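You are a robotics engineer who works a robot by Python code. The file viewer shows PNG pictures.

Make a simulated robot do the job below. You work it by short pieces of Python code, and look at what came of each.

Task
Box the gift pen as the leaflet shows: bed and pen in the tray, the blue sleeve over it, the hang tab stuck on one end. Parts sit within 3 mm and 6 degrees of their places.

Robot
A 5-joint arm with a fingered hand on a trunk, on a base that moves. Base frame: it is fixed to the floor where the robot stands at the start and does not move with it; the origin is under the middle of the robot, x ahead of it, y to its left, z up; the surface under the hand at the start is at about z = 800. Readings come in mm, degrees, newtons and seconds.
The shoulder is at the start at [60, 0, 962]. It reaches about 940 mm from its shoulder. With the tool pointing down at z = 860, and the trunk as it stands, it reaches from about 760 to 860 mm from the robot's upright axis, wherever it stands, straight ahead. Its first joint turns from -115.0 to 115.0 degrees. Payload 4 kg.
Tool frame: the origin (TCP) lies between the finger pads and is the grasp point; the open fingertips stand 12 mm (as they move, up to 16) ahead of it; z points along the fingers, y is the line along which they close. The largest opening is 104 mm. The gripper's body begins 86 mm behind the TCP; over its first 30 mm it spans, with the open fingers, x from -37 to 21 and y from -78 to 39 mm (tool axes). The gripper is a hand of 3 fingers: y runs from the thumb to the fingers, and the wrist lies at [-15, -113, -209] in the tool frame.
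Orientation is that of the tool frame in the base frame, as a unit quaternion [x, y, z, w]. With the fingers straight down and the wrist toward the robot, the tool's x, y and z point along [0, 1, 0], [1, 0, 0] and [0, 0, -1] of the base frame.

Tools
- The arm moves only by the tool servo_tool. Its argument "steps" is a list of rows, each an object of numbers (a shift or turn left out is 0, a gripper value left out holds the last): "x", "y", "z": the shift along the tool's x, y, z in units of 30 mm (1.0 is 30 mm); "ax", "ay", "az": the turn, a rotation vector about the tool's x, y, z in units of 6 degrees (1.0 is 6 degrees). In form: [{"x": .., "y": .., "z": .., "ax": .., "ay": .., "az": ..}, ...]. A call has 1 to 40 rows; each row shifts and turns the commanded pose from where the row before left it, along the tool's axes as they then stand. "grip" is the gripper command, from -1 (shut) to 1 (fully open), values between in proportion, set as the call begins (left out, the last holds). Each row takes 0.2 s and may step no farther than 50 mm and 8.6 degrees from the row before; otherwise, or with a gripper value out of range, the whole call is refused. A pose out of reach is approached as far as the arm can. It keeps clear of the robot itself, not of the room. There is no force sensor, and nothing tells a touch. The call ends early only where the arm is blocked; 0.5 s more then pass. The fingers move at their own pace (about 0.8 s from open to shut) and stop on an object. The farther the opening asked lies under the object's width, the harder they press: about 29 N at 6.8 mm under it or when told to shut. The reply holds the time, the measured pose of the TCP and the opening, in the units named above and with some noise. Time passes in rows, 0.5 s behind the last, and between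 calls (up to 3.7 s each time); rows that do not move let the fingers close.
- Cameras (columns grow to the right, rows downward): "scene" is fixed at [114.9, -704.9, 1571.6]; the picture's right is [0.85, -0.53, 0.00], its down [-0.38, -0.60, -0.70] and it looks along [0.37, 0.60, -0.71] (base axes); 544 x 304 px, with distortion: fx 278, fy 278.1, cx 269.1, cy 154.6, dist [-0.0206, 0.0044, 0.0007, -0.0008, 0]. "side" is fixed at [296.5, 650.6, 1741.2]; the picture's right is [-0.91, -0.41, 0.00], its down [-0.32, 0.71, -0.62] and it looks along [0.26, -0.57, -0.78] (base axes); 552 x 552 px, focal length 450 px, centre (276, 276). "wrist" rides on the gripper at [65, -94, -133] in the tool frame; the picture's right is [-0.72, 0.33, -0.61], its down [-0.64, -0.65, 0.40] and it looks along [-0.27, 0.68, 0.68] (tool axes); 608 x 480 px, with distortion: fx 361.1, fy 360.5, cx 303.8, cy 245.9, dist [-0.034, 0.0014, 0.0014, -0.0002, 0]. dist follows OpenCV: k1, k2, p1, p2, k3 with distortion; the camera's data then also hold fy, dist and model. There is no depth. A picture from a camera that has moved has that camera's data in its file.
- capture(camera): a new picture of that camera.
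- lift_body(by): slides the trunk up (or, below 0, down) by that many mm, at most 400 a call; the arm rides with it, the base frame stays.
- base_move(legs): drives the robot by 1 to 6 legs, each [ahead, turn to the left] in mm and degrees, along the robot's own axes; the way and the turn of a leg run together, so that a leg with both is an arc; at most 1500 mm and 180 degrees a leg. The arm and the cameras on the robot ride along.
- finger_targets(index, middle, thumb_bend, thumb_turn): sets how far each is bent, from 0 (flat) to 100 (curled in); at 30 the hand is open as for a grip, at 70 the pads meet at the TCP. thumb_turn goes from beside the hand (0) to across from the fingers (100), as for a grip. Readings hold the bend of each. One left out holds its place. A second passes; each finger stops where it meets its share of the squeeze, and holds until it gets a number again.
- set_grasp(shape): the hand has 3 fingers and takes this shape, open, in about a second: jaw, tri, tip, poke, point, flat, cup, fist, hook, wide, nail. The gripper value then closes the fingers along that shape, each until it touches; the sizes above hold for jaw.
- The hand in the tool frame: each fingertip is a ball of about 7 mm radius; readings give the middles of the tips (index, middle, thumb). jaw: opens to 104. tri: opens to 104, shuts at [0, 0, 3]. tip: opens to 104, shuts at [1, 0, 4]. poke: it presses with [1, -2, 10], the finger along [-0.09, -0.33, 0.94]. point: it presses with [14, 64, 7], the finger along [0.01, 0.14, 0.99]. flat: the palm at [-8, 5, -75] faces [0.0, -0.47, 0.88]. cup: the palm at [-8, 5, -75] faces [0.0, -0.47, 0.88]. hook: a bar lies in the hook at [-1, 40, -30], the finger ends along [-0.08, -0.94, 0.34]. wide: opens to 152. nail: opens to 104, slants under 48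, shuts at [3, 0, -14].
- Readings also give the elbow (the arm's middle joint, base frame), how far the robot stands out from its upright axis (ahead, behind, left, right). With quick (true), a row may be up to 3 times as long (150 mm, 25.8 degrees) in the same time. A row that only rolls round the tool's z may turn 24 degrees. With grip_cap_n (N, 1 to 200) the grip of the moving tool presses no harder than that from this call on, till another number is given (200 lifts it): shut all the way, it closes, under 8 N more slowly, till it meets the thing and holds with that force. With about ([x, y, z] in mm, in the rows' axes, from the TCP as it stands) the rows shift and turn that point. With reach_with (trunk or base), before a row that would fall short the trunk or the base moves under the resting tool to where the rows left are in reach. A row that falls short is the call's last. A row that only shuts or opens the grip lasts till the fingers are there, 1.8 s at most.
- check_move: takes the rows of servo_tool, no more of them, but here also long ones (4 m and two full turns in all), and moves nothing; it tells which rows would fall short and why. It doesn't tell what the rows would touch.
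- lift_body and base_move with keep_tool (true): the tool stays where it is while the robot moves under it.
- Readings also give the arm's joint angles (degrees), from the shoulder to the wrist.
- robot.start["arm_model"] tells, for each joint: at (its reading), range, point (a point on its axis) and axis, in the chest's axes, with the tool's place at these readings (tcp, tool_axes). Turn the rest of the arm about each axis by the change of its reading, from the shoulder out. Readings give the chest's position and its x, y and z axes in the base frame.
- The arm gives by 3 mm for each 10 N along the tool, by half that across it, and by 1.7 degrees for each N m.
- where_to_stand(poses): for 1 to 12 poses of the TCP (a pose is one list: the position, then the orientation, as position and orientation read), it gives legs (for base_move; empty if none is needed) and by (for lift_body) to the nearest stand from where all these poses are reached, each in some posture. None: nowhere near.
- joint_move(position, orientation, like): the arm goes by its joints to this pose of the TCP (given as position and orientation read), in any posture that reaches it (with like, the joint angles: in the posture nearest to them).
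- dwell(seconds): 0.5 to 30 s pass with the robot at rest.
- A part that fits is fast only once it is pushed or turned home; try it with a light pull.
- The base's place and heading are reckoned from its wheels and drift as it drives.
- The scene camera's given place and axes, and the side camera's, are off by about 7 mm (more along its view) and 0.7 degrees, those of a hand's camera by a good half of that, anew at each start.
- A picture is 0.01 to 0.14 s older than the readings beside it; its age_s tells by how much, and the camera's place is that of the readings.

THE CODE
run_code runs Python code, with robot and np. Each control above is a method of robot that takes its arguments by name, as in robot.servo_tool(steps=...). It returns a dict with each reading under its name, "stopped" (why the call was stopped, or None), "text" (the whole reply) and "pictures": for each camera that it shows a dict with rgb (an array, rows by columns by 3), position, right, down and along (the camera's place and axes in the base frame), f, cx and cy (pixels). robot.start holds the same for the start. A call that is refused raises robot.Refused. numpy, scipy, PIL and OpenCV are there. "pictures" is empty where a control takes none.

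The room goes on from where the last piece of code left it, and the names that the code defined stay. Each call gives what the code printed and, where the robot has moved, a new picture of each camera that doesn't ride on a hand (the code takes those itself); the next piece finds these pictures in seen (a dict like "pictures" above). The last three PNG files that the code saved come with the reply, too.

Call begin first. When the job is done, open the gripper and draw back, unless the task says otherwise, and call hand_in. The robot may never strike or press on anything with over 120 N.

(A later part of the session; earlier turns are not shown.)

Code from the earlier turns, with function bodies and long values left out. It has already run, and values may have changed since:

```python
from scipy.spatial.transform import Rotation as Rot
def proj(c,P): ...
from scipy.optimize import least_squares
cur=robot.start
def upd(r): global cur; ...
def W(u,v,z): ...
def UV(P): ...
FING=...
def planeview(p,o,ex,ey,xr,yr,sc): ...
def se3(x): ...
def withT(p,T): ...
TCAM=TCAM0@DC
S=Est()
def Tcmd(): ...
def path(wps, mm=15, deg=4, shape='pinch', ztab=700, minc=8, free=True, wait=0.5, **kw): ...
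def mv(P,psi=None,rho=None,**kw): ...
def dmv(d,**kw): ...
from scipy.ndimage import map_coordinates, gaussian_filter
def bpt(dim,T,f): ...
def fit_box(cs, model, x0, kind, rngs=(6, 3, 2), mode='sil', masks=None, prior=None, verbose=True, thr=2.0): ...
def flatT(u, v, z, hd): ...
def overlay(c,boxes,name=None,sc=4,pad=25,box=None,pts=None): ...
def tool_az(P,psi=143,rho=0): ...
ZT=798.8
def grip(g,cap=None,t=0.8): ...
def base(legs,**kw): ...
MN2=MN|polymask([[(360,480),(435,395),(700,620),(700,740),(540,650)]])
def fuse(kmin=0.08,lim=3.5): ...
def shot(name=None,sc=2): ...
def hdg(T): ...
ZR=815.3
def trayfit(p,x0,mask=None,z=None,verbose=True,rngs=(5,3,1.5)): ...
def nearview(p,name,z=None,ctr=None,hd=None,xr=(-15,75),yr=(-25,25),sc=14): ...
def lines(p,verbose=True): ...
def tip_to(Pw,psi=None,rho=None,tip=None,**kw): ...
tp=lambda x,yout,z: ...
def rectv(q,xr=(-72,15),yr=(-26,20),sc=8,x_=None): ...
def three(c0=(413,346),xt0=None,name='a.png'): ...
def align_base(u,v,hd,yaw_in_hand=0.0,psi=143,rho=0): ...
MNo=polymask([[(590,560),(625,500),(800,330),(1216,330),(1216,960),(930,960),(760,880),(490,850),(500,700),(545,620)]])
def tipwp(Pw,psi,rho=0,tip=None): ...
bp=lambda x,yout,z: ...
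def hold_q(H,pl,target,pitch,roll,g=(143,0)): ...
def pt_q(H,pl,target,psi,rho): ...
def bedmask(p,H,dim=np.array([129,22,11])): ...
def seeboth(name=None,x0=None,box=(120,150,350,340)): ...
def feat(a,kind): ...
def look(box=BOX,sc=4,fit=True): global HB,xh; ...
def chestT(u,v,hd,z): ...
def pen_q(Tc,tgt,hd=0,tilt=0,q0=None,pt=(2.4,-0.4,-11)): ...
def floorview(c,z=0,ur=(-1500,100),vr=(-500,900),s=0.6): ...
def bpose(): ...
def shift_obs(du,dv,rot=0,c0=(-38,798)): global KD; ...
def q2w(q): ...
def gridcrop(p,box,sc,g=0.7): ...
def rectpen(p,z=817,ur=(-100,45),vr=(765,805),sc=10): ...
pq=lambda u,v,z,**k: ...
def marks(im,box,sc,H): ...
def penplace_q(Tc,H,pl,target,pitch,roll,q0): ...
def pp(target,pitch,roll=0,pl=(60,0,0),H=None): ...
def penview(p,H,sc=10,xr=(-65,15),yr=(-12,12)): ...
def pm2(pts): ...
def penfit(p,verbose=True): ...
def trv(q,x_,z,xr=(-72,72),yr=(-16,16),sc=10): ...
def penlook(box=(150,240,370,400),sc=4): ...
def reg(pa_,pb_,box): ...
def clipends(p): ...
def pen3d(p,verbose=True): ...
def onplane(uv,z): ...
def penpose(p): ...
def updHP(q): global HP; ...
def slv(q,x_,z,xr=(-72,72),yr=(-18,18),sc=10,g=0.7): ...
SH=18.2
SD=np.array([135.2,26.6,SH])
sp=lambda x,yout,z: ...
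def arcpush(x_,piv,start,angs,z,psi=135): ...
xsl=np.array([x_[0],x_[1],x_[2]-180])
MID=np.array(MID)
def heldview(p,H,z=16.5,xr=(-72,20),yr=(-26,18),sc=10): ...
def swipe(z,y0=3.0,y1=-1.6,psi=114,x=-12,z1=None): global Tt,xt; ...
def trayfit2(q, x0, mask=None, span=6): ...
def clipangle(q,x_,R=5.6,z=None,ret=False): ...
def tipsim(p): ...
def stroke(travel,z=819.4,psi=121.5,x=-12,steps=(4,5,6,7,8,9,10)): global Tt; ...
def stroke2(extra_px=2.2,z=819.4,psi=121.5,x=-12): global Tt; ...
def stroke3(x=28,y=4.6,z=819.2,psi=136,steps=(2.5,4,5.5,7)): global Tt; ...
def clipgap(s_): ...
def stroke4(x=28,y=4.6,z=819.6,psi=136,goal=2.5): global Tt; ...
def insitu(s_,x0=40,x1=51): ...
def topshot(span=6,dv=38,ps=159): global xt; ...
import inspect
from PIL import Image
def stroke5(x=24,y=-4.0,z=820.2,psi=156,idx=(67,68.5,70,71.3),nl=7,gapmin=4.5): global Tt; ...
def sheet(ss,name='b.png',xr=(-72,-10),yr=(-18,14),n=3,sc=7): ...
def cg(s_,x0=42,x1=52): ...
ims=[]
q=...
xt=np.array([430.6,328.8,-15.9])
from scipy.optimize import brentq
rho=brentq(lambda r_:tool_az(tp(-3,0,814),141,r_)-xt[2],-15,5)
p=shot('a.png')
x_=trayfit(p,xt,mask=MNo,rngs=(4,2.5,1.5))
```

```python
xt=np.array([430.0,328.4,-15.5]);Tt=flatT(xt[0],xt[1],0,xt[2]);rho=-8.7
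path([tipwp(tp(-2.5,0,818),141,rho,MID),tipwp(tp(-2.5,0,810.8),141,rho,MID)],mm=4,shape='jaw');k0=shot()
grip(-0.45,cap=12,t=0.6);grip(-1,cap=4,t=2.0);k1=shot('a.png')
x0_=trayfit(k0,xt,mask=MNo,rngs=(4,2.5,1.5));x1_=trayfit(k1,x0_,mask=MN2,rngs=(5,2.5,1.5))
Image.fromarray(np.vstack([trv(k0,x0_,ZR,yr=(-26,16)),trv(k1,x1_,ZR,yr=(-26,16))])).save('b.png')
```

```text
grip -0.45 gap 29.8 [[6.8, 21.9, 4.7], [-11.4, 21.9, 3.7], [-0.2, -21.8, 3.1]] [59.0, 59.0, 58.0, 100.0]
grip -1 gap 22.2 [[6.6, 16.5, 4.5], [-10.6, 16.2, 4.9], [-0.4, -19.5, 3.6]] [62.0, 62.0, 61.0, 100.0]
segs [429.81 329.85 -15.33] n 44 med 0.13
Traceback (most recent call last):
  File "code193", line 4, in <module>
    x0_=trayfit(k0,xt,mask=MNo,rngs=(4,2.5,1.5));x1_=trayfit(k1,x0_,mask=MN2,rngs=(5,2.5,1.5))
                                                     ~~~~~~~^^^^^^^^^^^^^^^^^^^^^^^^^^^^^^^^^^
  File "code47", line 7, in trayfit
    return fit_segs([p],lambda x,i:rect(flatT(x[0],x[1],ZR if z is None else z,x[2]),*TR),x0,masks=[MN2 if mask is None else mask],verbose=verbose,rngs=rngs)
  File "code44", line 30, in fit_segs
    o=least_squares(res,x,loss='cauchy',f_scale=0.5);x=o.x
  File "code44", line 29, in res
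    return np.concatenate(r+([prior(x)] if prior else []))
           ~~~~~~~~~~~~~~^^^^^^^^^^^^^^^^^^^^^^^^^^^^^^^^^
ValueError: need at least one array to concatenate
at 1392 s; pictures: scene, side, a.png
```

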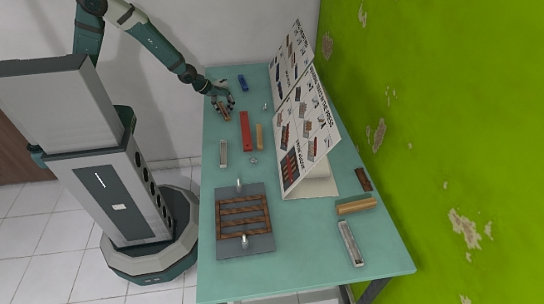

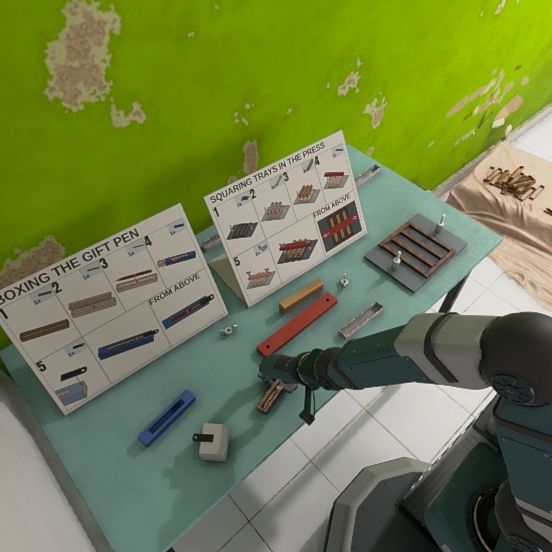

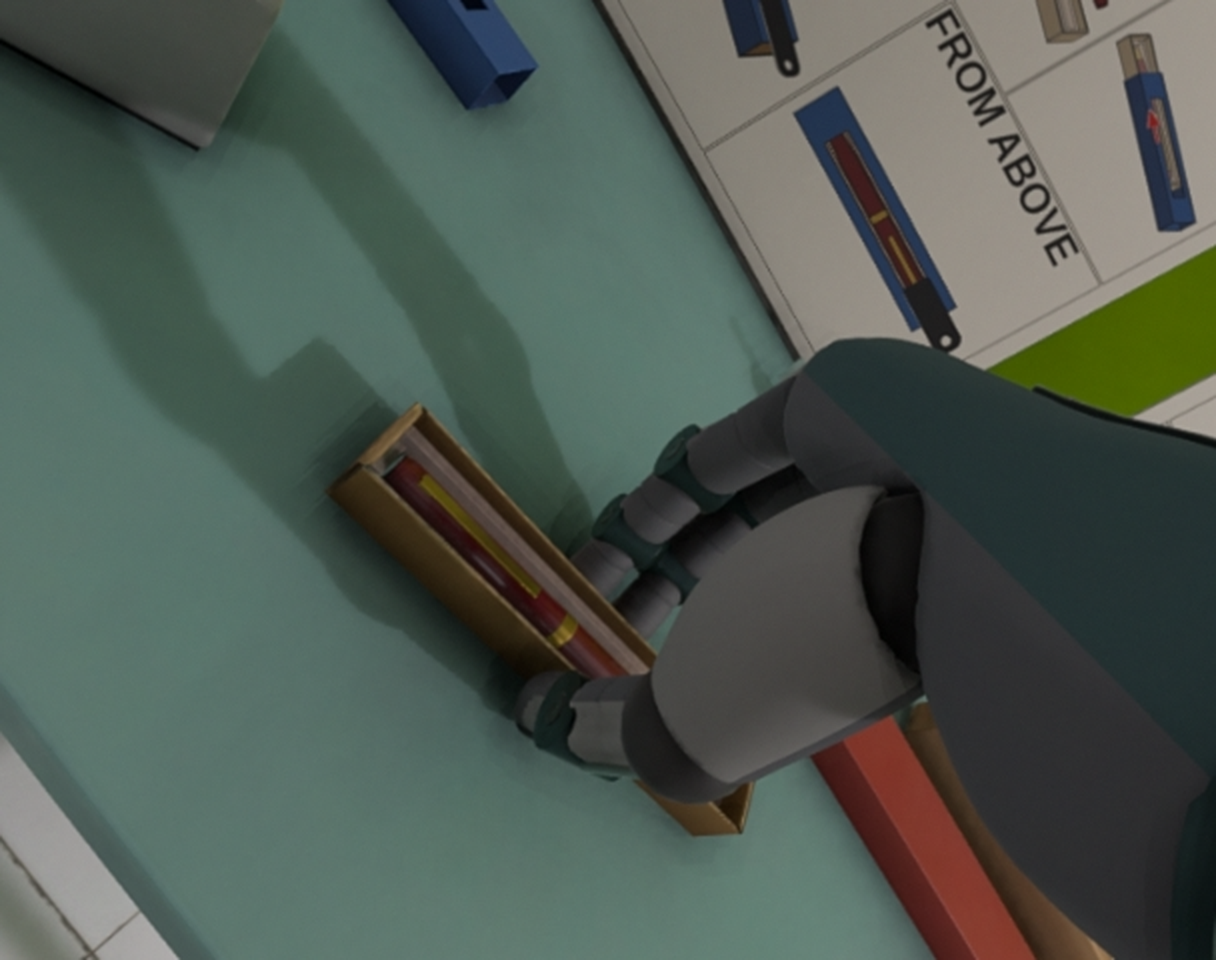

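```python
MJ=pm2([(565,560),(590,500),(660,430),(830,330),(1216,430),(1216,960),(770,960),(765,790),(690,812),(600,790),(505,730),(520,665),(640,668),(660,650)])
Image.fromarray(trv(k1,x0_,ZR,yr=(-26,16))).save('b.png')
x1_=trayfit(k1,x0_+[0,-1.5,0],mask=MJ,rngs=(5,2.5,1.5))
HT=np.linalg.inv(k1['T'])@flatT(x1_[0],x1_[1],ZT,x1_[2]);print(HT.round(3))
dmv([0,0,6],mm=2,shape='jaw',wait=0);dmv([0,0,14],mm=5,shape='jaw');k2=shot()
print(reg(k1,k2,(180,205,225,250)),reg(k1,k2,(350,392,374,412)),cur['finger_gap'])
Image.fromarray(np.vstack([heldview(k1,HT,xr=(-72,72)),heldview(k2,HT,xr=(-72,72))])).save('b.png')
```

```text
segs [429.64 328.79 -13.16] n 62 med 0.24
[[ 0.99  0.04 -0.1   2.2 ]
 [ 0.05 -1.    0.03 -0.47]
 [-0.09 -0.03 -0.99 15.13]
 [ 0.    0.    0.    1.  ]]
[-1.    1.62  0.85] [1.   0.   0.97] 22.2
at 1394 s; pictures: scene, side, b.png
```

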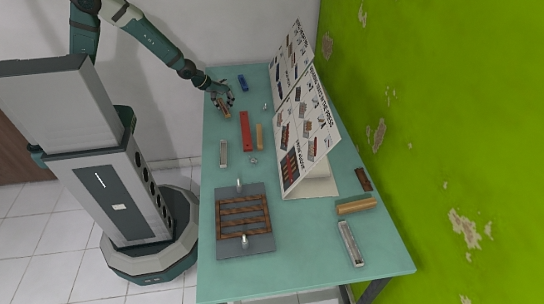

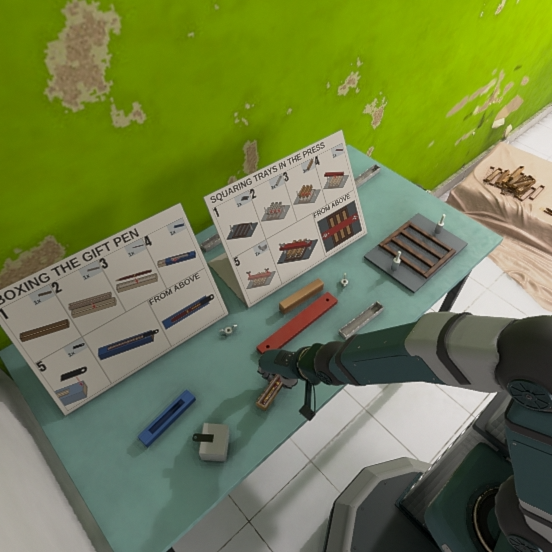

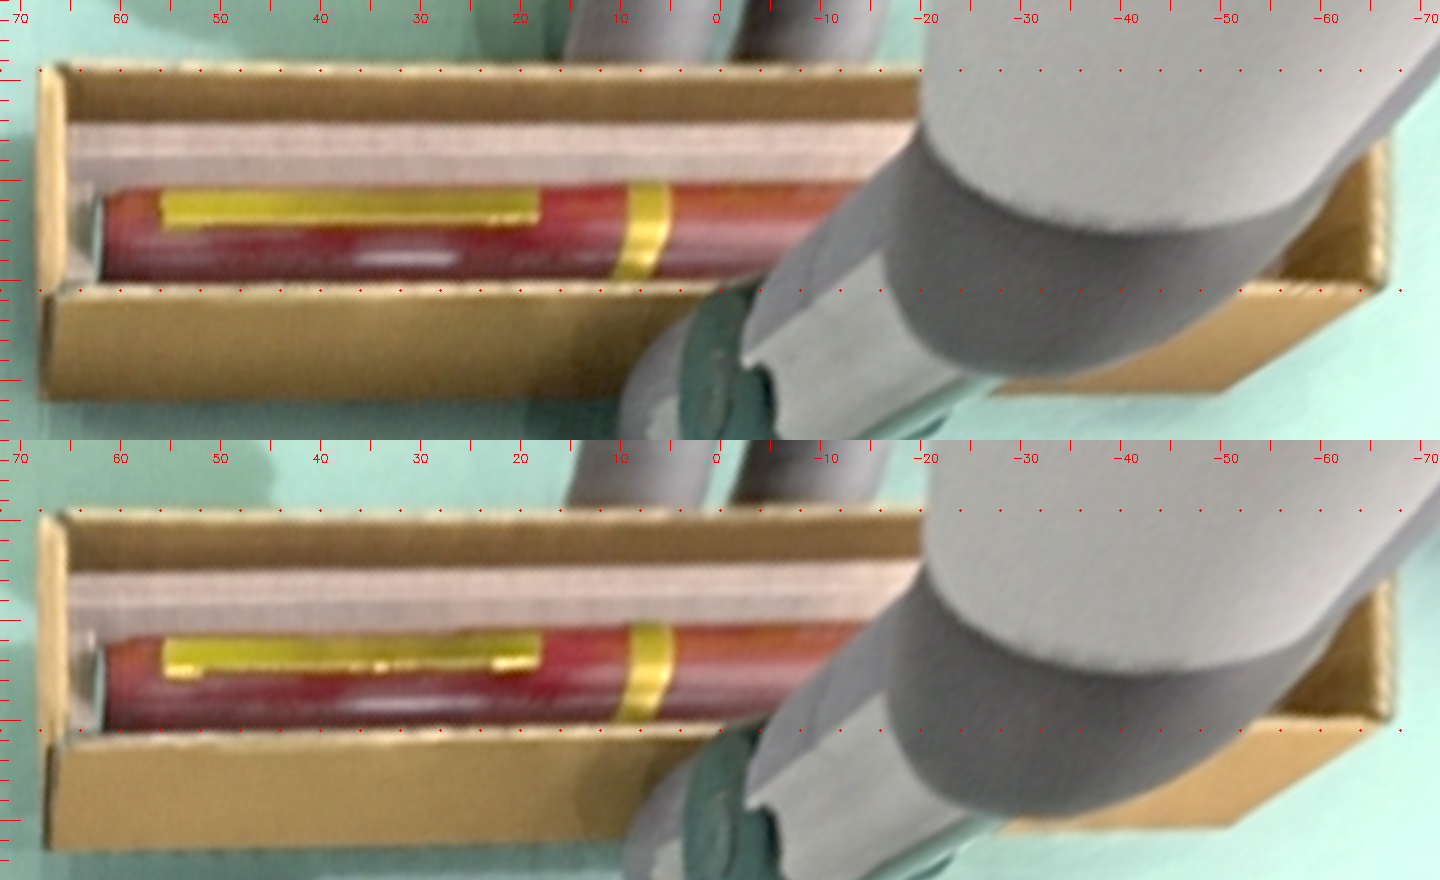

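```python
HT=HT@se3([0,0,0,0,0,0]);Rz=Rot.from_euler('z',0.55,degrees=True).as_matrix();Ry=Rot.from_euler('y',0.4,degrees=True).as_matrix()
HT1=HT.copy();HT1[:3,:3]=HT[:3,:3]@Rz@Ry
print(hdg(Tcmd()@HT),hdg(Tcmd()@HT1))
dmv([0,0,32],mm=8,shape='jaw',wait=0)
w_,h_=hold_q(HT1,[0,0,0],W(405,446,ZT+52),0,0,g=(141,-8));print(w_,h_)
path([w_],mm=10,shape='jaw')
w2,h2_=hold_q(HT1,[0,0,0],W(531,447.5,ZT),0,0,g=(141,-8));print(w2,h2_)
sh=UV((S.Tc@[60,0,0,1])[:3]);print(sh, 'need shift', (531-sh[0])-(447.5-sh[1])*np.tan(np.radians(np.degrees(np.arctan2(531-sh[0],447.5-sh[1]))-(-5.4-h2_))))
p=shot('a.png')
```

```text
-13.178761701408183 -13.72882441033186
(array([571.  , 190.79, 866.07]), np.float64(141.04017646317288), np.float64(-8.088303317305385)) -9.075595158160253
(array([623.18, 305.55, 814.07]), np.float64(141.04054487945615), np.float64(-8.093197220382514)) -20.7673285230818
[ 345.6  -144.74 1000.2 ] need shift 164.55865205543842
at 1399 s; pictures: scene, side, a.png
```

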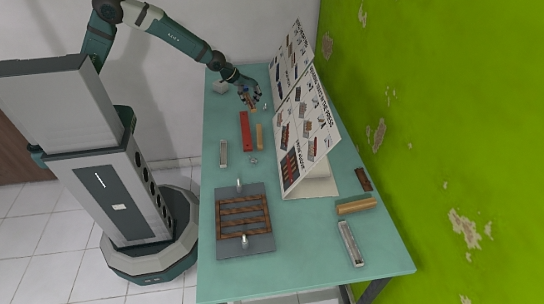

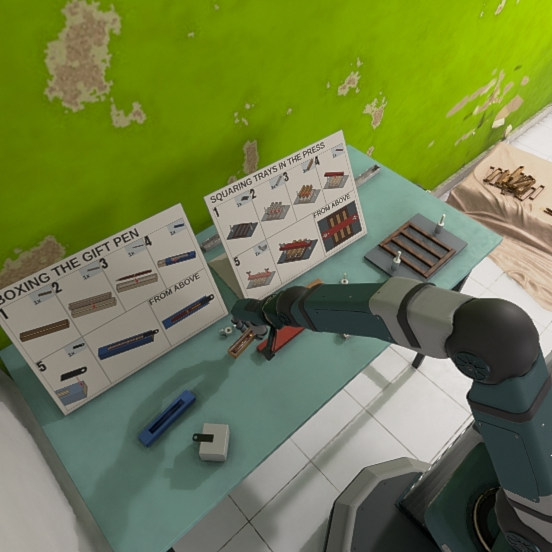

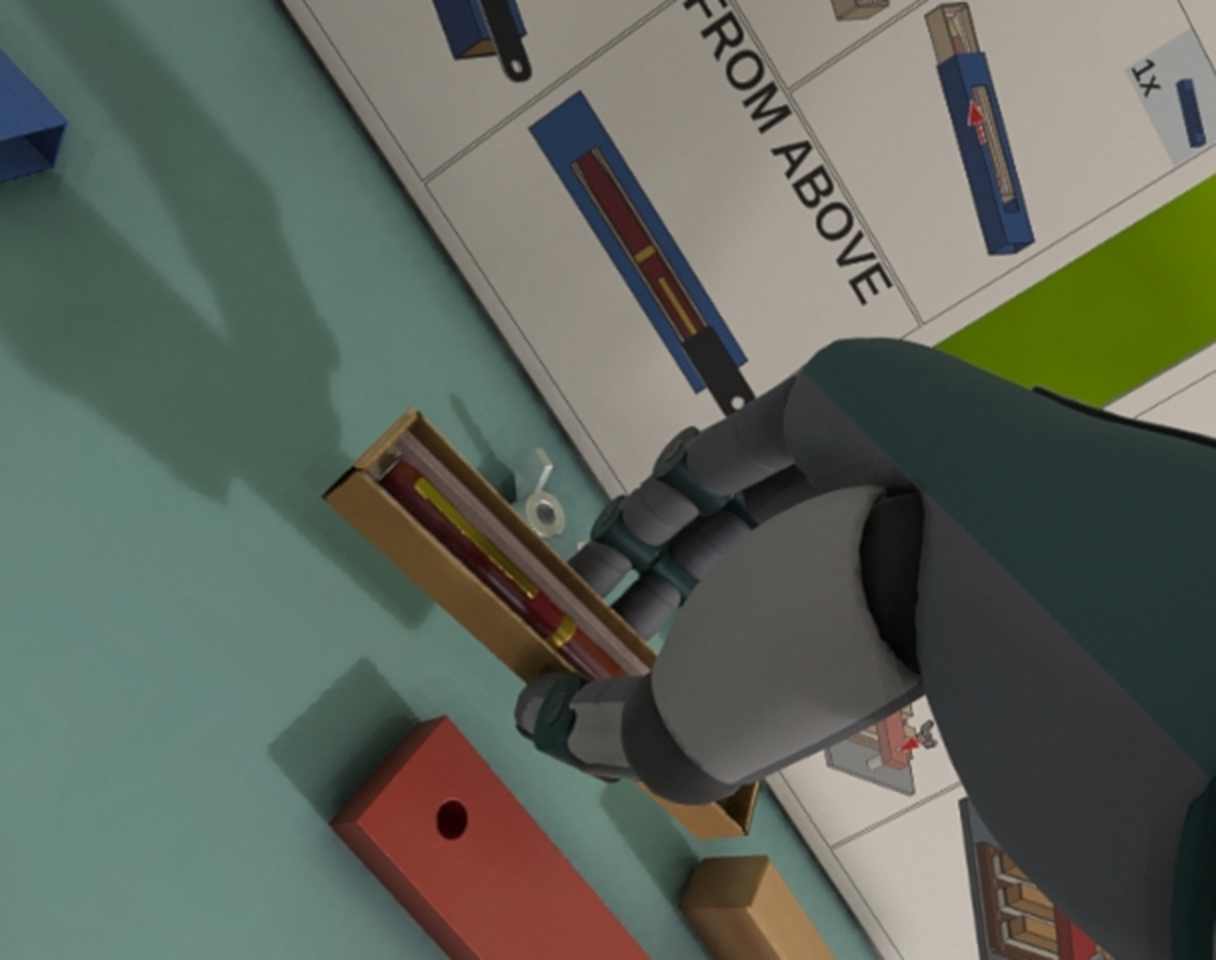

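```python
base([[165,0]])
print(cur['finger_gap'])
w_,h_=hold_q(HT1,[0,0,0],W(560,446,ZT+45),0,0,g=(141,-8));print(w_,h_)
path([w_],mm=8,shape='jaw')
for i in range(3): upd(robot.dwell(seconds=0.5));fuse()
m0=shot('a.png');print(reg(k2,m0,(180,205,225,250)),reg(k2,m0,(350,392,374,412)))
```

```text
base [47.0, 472.6, 67.9] uv [ 451.65 -146.88] hd from +u 1.59 chest [47.1, 470.5, 1000.1] shoulder [ 509.74 -147.65 1000.1 ]
21.3
(array([633.28, 332.72, 859.07]), np.float64(141.03819340693178), np.float64(-8.086868918434721)) -8.175512964559006
[-1.25  0.    0.9 ] [ 0.25 -0.38  0.97]
at 1404 s; pictures: scene, side, a.png
```

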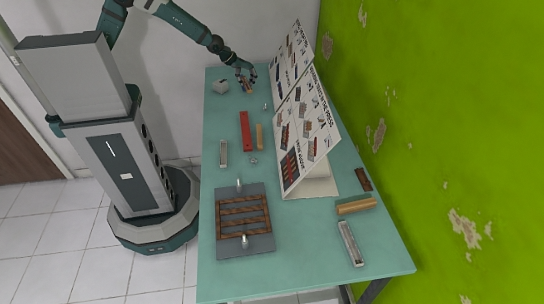

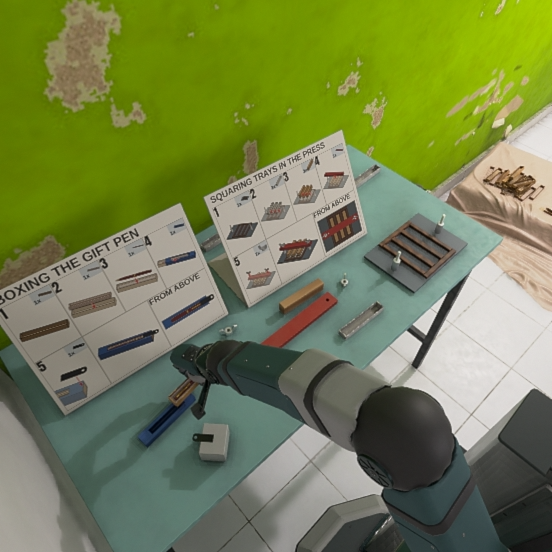

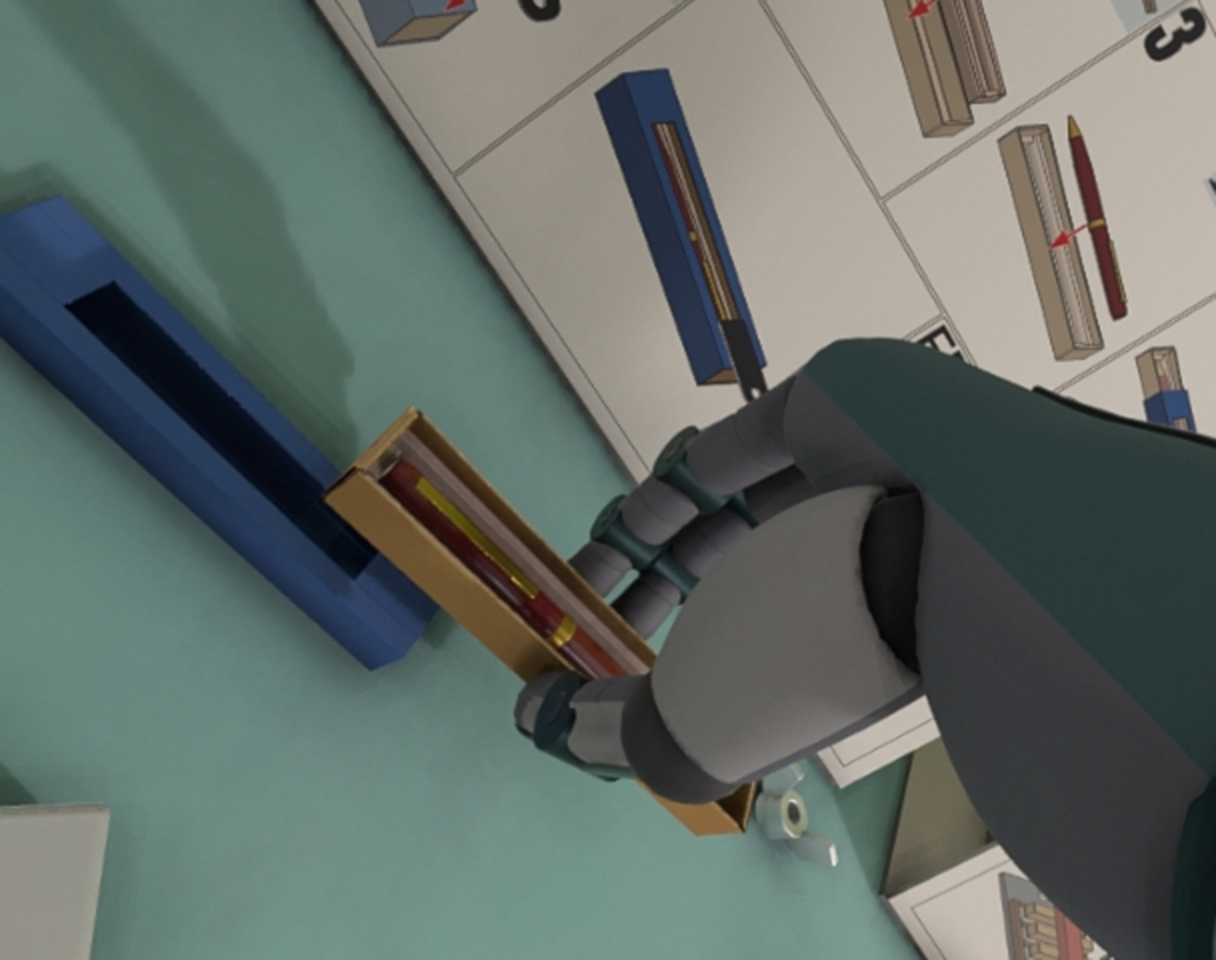

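```python
MJT=MJ|pm2([(315,495),(415,398),(670,650),(520,700)])
sm=lambda x,i:(SD,flatT(x[0],x[1],ZT,x[2]))
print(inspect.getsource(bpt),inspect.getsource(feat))
xs1=fit_box([m0],sm,xsl,'bg',rngs=(10,6,3,2),masks=[MJT])
overlay(m0,[sm(xs1,0)],'a.png',sc=4)
Image.fromarray(slv(m0,xs1,ZT+SH,yr=(-28,18))).save('b.png')
```

```text
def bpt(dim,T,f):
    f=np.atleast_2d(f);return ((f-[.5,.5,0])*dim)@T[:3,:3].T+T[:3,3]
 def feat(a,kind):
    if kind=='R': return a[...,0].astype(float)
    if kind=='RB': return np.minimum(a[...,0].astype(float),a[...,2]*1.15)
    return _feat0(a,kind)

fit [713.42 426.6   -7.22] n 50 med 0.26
at 1404 s; pictures: a.png, b.png
```

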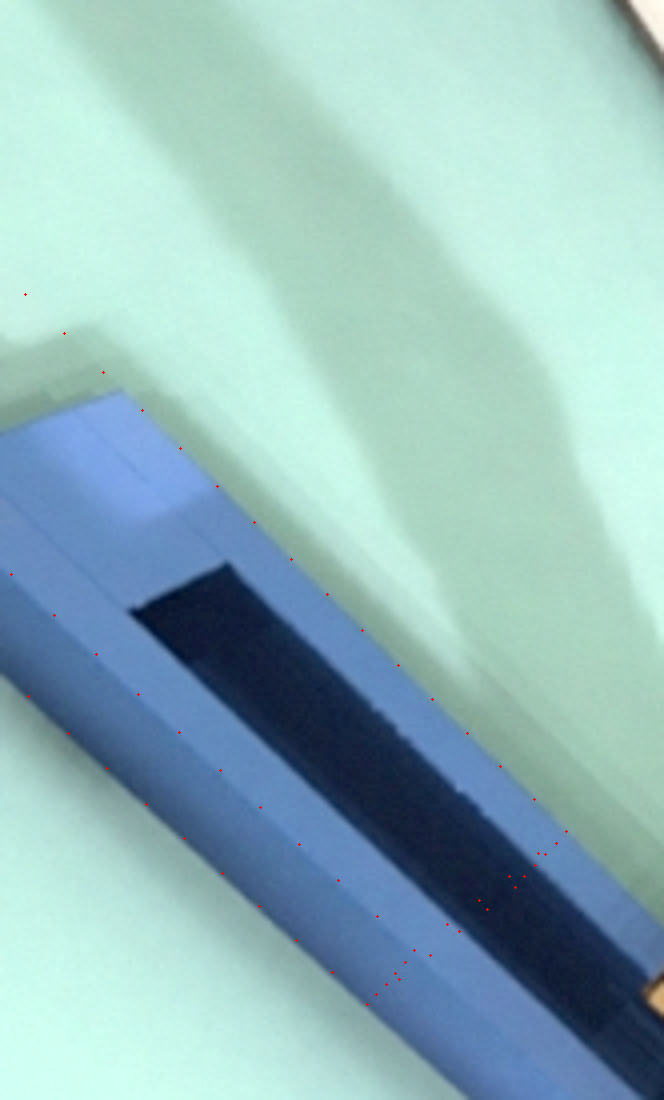

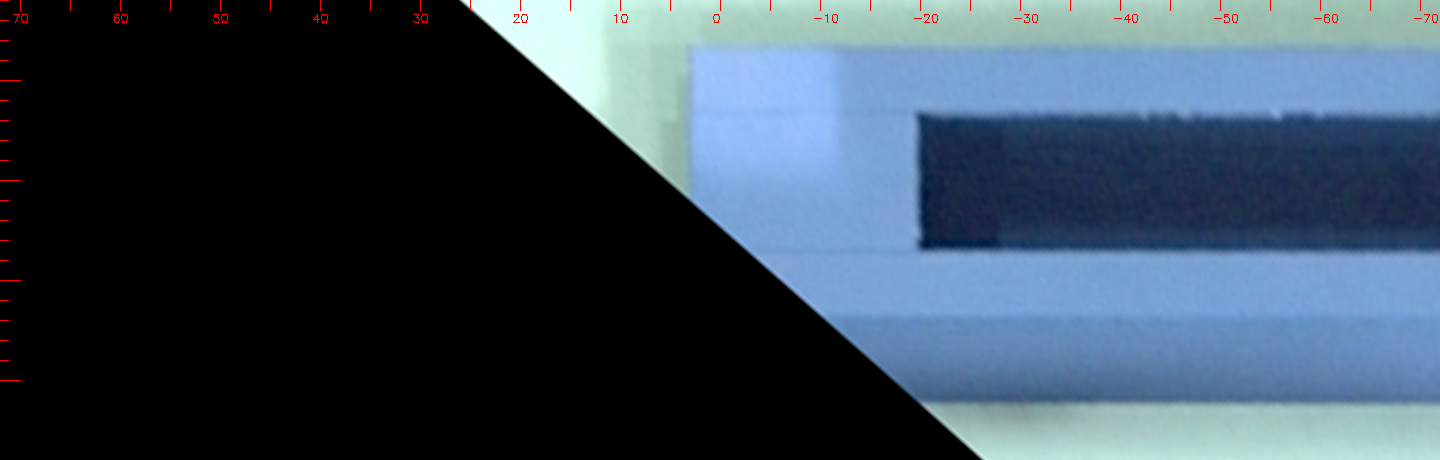

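```python
xs1=fit_box([m0],sm,[649.1,434.7,-7.2],'bg',rngs=(3,2),masks=[MJT])
overlay(m0,[sm(xs1,0)],'a.png',sc=4)
Image.fromarray(slv(m0,xs1,ZT+SH,yr=(-28,18))).save('b.png')
Ts=flatT(xs1[0],xs1[1],0,xs1[2])
for x in(-141,-134,-110): 
    w_,h_=hold_q(HT1,[0,0,0],sp(x,0,ZT),0,0,g=(141,-8));print(x,UV(sp(x,0,0))[:2],h_)
```

```text
fit [649.   434.53  -6.98] n 84 med 0.26
-141 [509.04 451.67] -3.2735308881026137
-134 [515.99 450.82] -3.937536178430292
-110 [539.81 447.9 ] -6.2272455852284
at 1404 s; pictures: a.png, b.png
```

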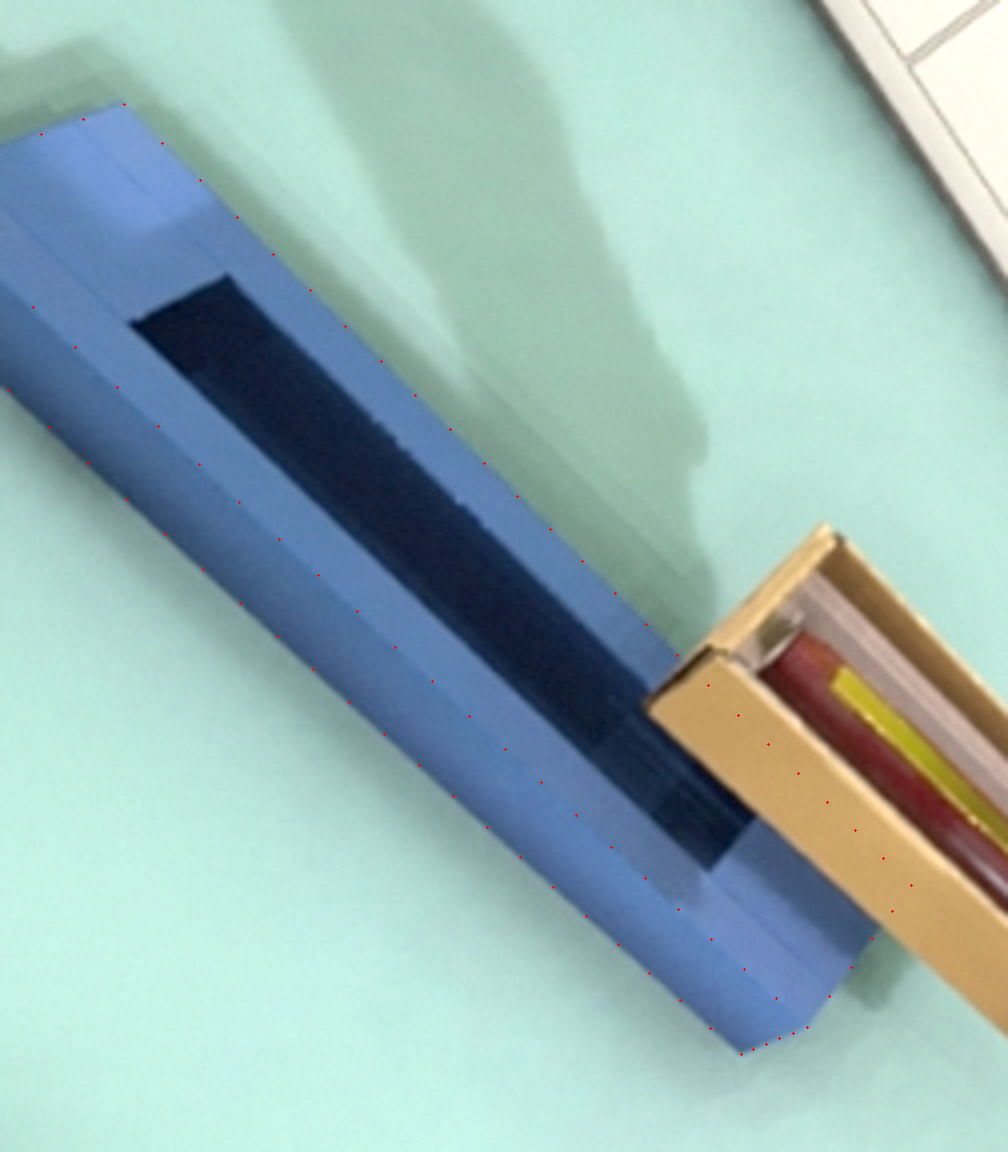

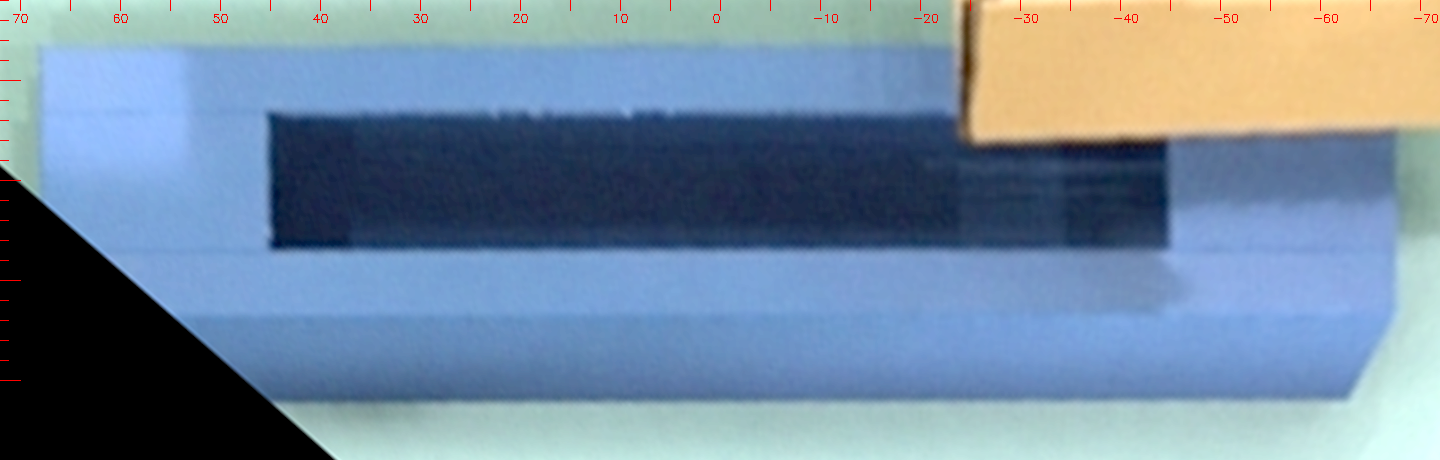

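```python
xsl=xs1.copy();NOSE=[66.75,0,0]
def nq(x,y,z,pitch=0): return hold_q(HT1,NOSE,sp(x,y,ZT+z),pitch,0,g=(141,-8))[0]
path([nq(-78,0,45),nq(-78,0,15)],mm=8,shape='jaw',wait=0);path([nq(-76,0,5)],mm=3,shape='jaw');n0=shot()
path([nq(-75,0,0.3)],mm=1,shape='jaw',free=False);n1=shot('a.png');print(S.e)
print(reg(k1,n0,(180,205,225,250)),reg(k1,n0,(350,392,374,412)));print(reg(k1,n1,(180,205,225,250)),reg(k1,n1,(350,392,374,412)))
x_=fit_box([n1],sm,xsl,'bg',rngs=(3,2),masks=[MJT])
Image.fromarray(np.vstack([slv(n1,x_,ZT+z_,xr=(30,130),yr=(-28,28),sc=12) for z_ in(0,17)])).save('b.png')
```

```text
[0.55 0.16 0.64]
[-4.75  5.12  0.78] [ 4.   -2.25  0.81]
[-4.12  4.    0.78] [ 3.   -1.75  0.9 ]
fit [648.15 433.05  -7.47] n 71 med 0.16
at 1410 s; pictures: scene, side, a.png, b.png
```

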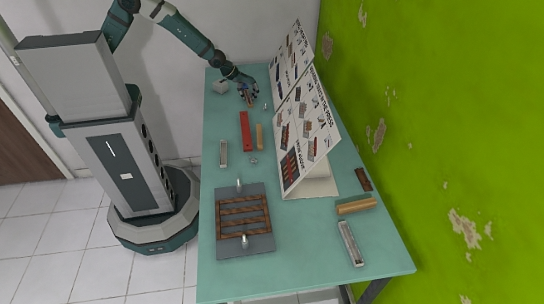

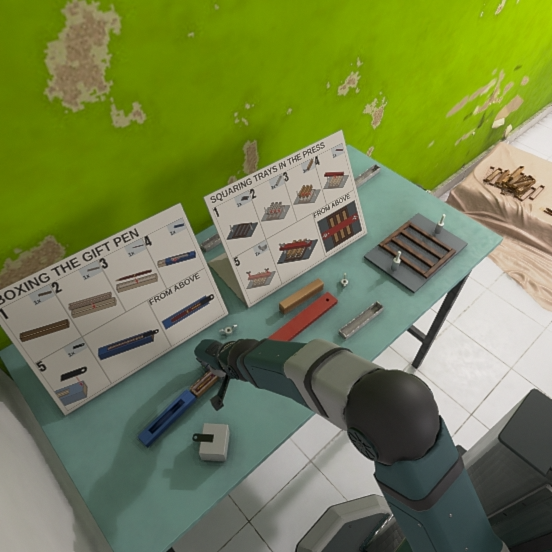

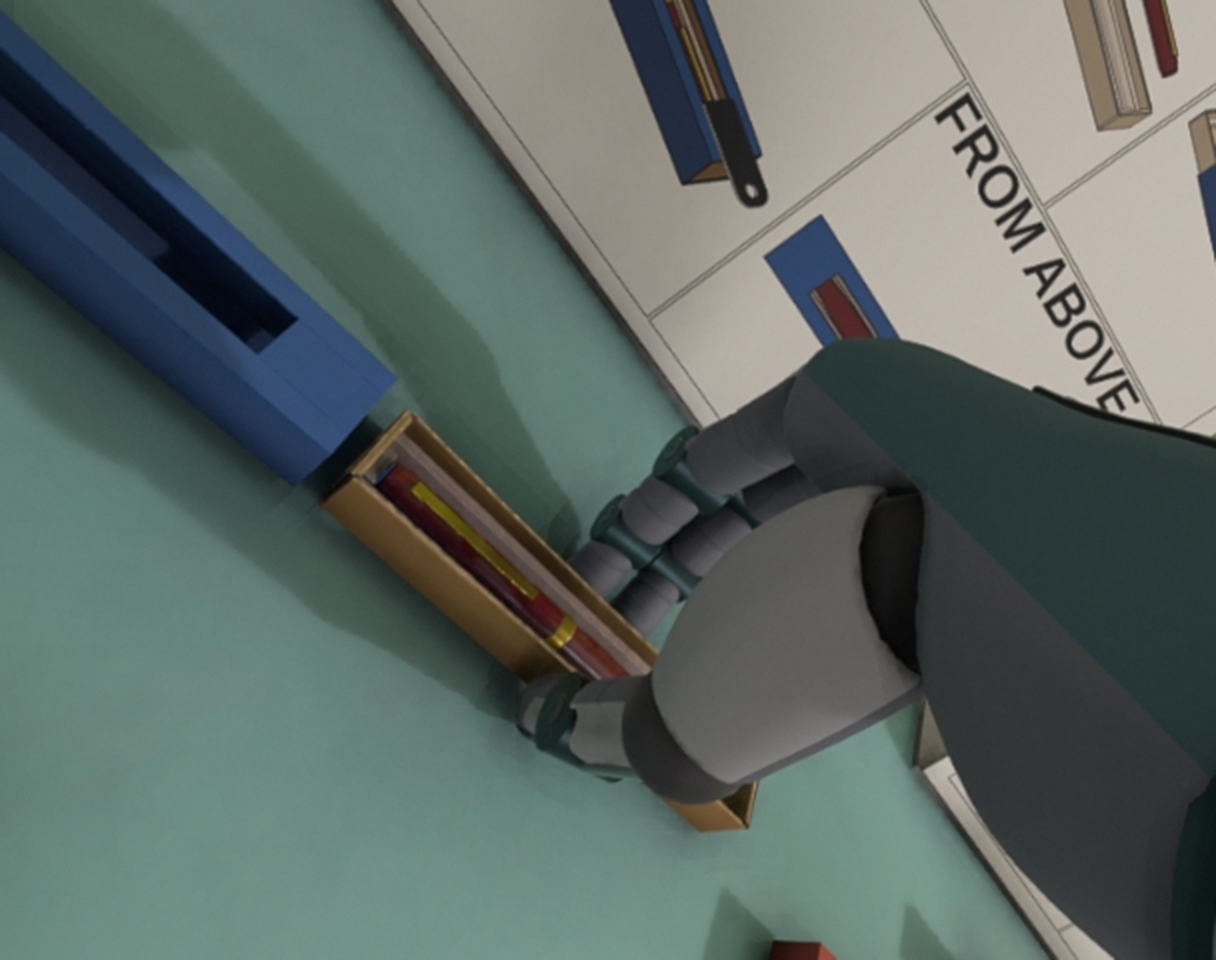

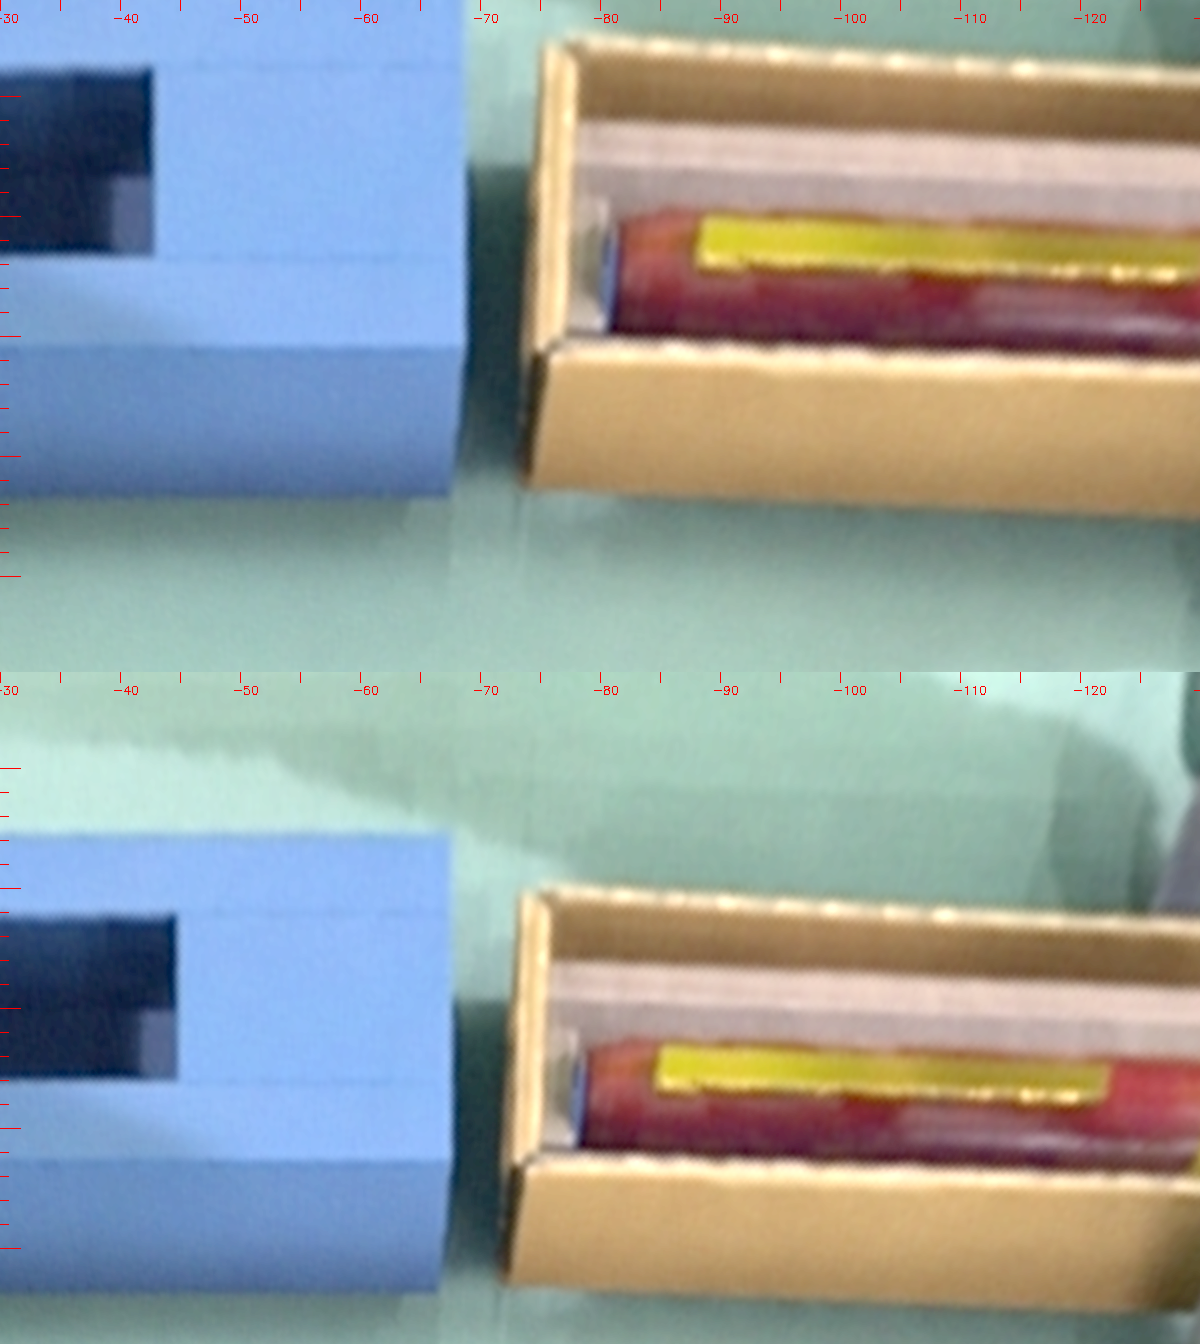

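```python
cT=withT(k1,TCAM)
def trackpts():
    return np.array([[66.75,-11.0,16.5],[66.75,11.0,16.5],[-66.75,11.75,16.5],[-66.75,11.75,0],[66.75,11.75,0]])
def pfit(p,H0,ref=None,Href=None,free=(0,1,2,4,5),verbose=True):
    # photometric fit of the held tray: near wall and rim sample points, edge-strength matching
    ref=k1 if ref is None else ref;Href=HT if Href is None else Href
    P=[]
    for x in np.r_[np.arange(14,66.5,1.0),np.arange(-66.5,-54,1.0)]:
        for d in np.arange(-1.2,1.21,0.4):
            P+= [[x,11.02+d,16.5],[x,11.75,max(0,d)+0.0] if d>=0 else [x,11.75-d,0]]
            if x>0: P.append([x,-11.02+d,16.5])
    for y in np.arange(-11,11.1,1.0):
        for d in np.arange(-2.8,0.9,0.4):
            P.append([66.75+d,y,16.5])
            if y>-2: P.append([-66.75-d,y,16.5])
    P=np.array(P);f=lambda q:gaussian_filter(np.log((q['rgb'][...,0]+8.0)/(q['rgb'][...,2]+8.0))+0.5*np.log(q['rgb'][...,0]+8.0),0.7)
    A=f(ref);B=f(p);uv=proj(cT,P@Href[:3,:3].T+Href[:3,3]);ok=~MJ[uv[:,1].round().astype(int),uv[:,0].round().astype(int)];P=P[ok];uv=uv[ok]
    a=map_coordinates(A,[uv[:,1],uv[:,0]],order=1);C=se3([0,0,12,0,0,0]);Ci=np.linalg.inv(C)
    def mk(x):
        D=np.eye(4);D[:3,:3]=Rot.from_rotvec(np.radians(x[3:6])).as_matrix();D[:3,3]=x[:3];return Href@C@D@Ci
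    def res(x):
        H=mk(x);u=proj(cT,P@H[:3,:3].T+H[:3,3]);b=map_coordinates(B,[u[:,1],u[:,0]],order=1);return np.r_[(b-b.mean())-(a-a.mean()),0.3*x[:3],0.3*x[3]]
    best=None
    for yw in(-1,0,1,2,3):
        o=least_squares(res,np.r_[0,0,0,0,0,yw].astype(float),loss='soft_l1',f_scale=0.1,diff_step=None,x_scale=1.0)
        if best is None or o.cost<best.cost: best=o
    if verbose: print('dxyz',best.x[:3].round(2),'roll,pitch(nose down),yaw(near)',best.x[3:].round(2),'cost',round(best.cost,2))
    return mk(best.x)
for p_ in(k2,m0,n0,n1): Hn=pfit(p_,HT)
Image.fromarray(np.vstack([heldview(k1,HT,xr=(-72,72)),heldview(n1,Hn,xr=(-72,72))])).save('b.png')
```

```text
dxyz [0.07 1.   0.59] roll,pitch(nose down),yaw(near) [ 0.46 -0.37  0.91] cost 2.02
dxyz [-0.14  0.08 -0.97] roll,pitch(nose down),yaw(near) [ 1.21  0.99 -0.08] cost 11.48
dxyz [0.01 1.04 0.58] roll,pitch(nose down),yaw(near) [0.81 0.68 2.62] cost 4.09
dxyz [0.1  0.87 0.3 ] roll,pitch(nose down),yaw(near) [0.58 0.85 1.86] cost 3.09
at 1410 s; pictures: b.png
```

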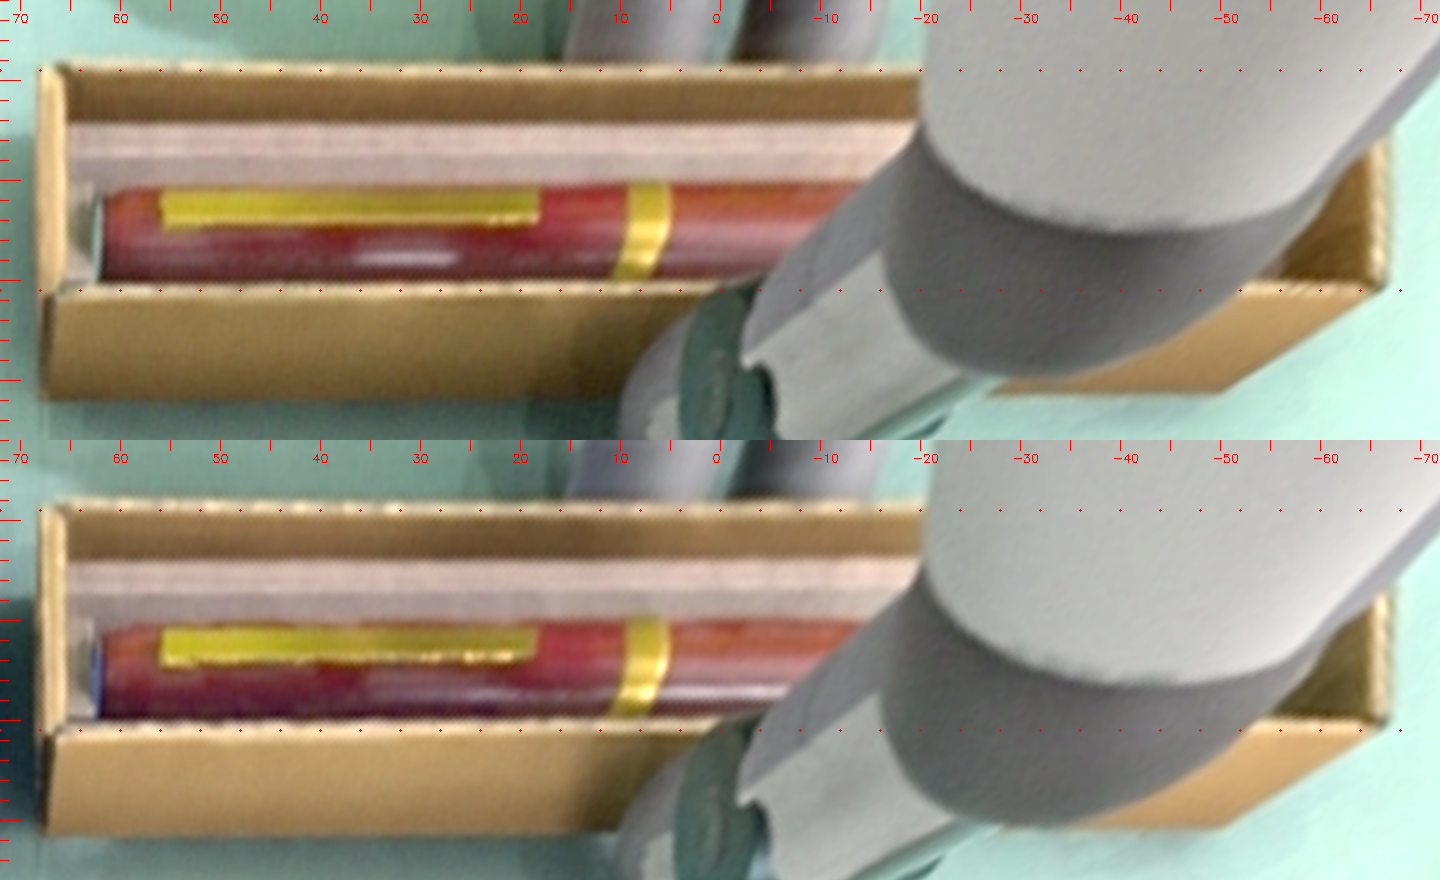

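```python
def mouthview(p,x_=None,zs=(0,16.5),xr=(45,105),yr=(-20,26),sc=14):
    x_=fit_box([p],sm,xsl,'bg',rngs=(3,2),masks=[MJT]) if x_ is None else x_
    return np.hstack([slv(p,x_,ZT+z_,xr=xr,yr=yr,sc=sc) for z_ in zs]),x_
def lateral(p,x_,xa=-78,xb=-90):
    # near bottom edge of the tray on the table plane, and rims on the rim plane, in the sleeve's frame
    T=flatT(x_[0],x_[1],ZT,x_[2]);sc=20;out=[]
    for (x0,x1) in((-xa,-xa+4),(-xb,-xb+4)):
        im=planeview(p,T[:3,3],-T[:3,0],-T[:3,1],(x0,x1),(-20,-7),sc).astype(float).mean(1);ys=-7-np.arange(len(im))/sc
        g=-np.gradient(gaussian_filter(im[:,0],3));g[ys>-9]=0;k=np.argmax(g);w=np.clip(g-0.5*g[k],0,None)*(np.abs(ys-ys[k])<1);out.append(w@ys/w.sum()+11.75)
    sl=(out[0]-out[1])/(xa-xb)
    im=planeview(p,T[:3,3],-T[:3,0],-T[:3,1],(50,64),(-20,-7),sc).astype(float).mean(1);g=np.gradient(gaussian_filter(im[:,1]-0.6*im[:,2],3));k=np.argmax(g);w=np.clip(g-0.5*g[k],0,None)*(np.abs(ys-ys[k])<1)
    print('tray centre y at x=%d: %.2f, slope %.1f deg; sleeve near edge %.2f'%(xa-2,out[0],np.degrees(sl),w@ys/w.sum()));return out[0],sl
lateral(n1,x_)
path([nq(-75,1.1,0.8),nq(-75,1.1,-0.7)],mm=0.7,shape='jaw',free=False);n2=shot();print(S.e)
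print(reg(n1,n2,(180,205,225,250)),reg(n1,n2,(350,392,374,412)))
im,x_=mouthview(n2);Image.fromarray(im).save('b.png');lateral(n2,x_)
```

```text
tray centre y at x=-80: -1.42, slope 1.5 deg; sleeve near edge -13.54
[ 0.    0.93 -0.52]
[ 3.25 -5.12  0.91] [-4.62  0.5   0.93]
fit [647.59 433.72  -7.47] n 71 med 0.2
tray centre y at x=-80: -1.91, slope -11.1 deg; sleeve near edge -13.50
at 1412 s; pictures: scene, side, b.png
```

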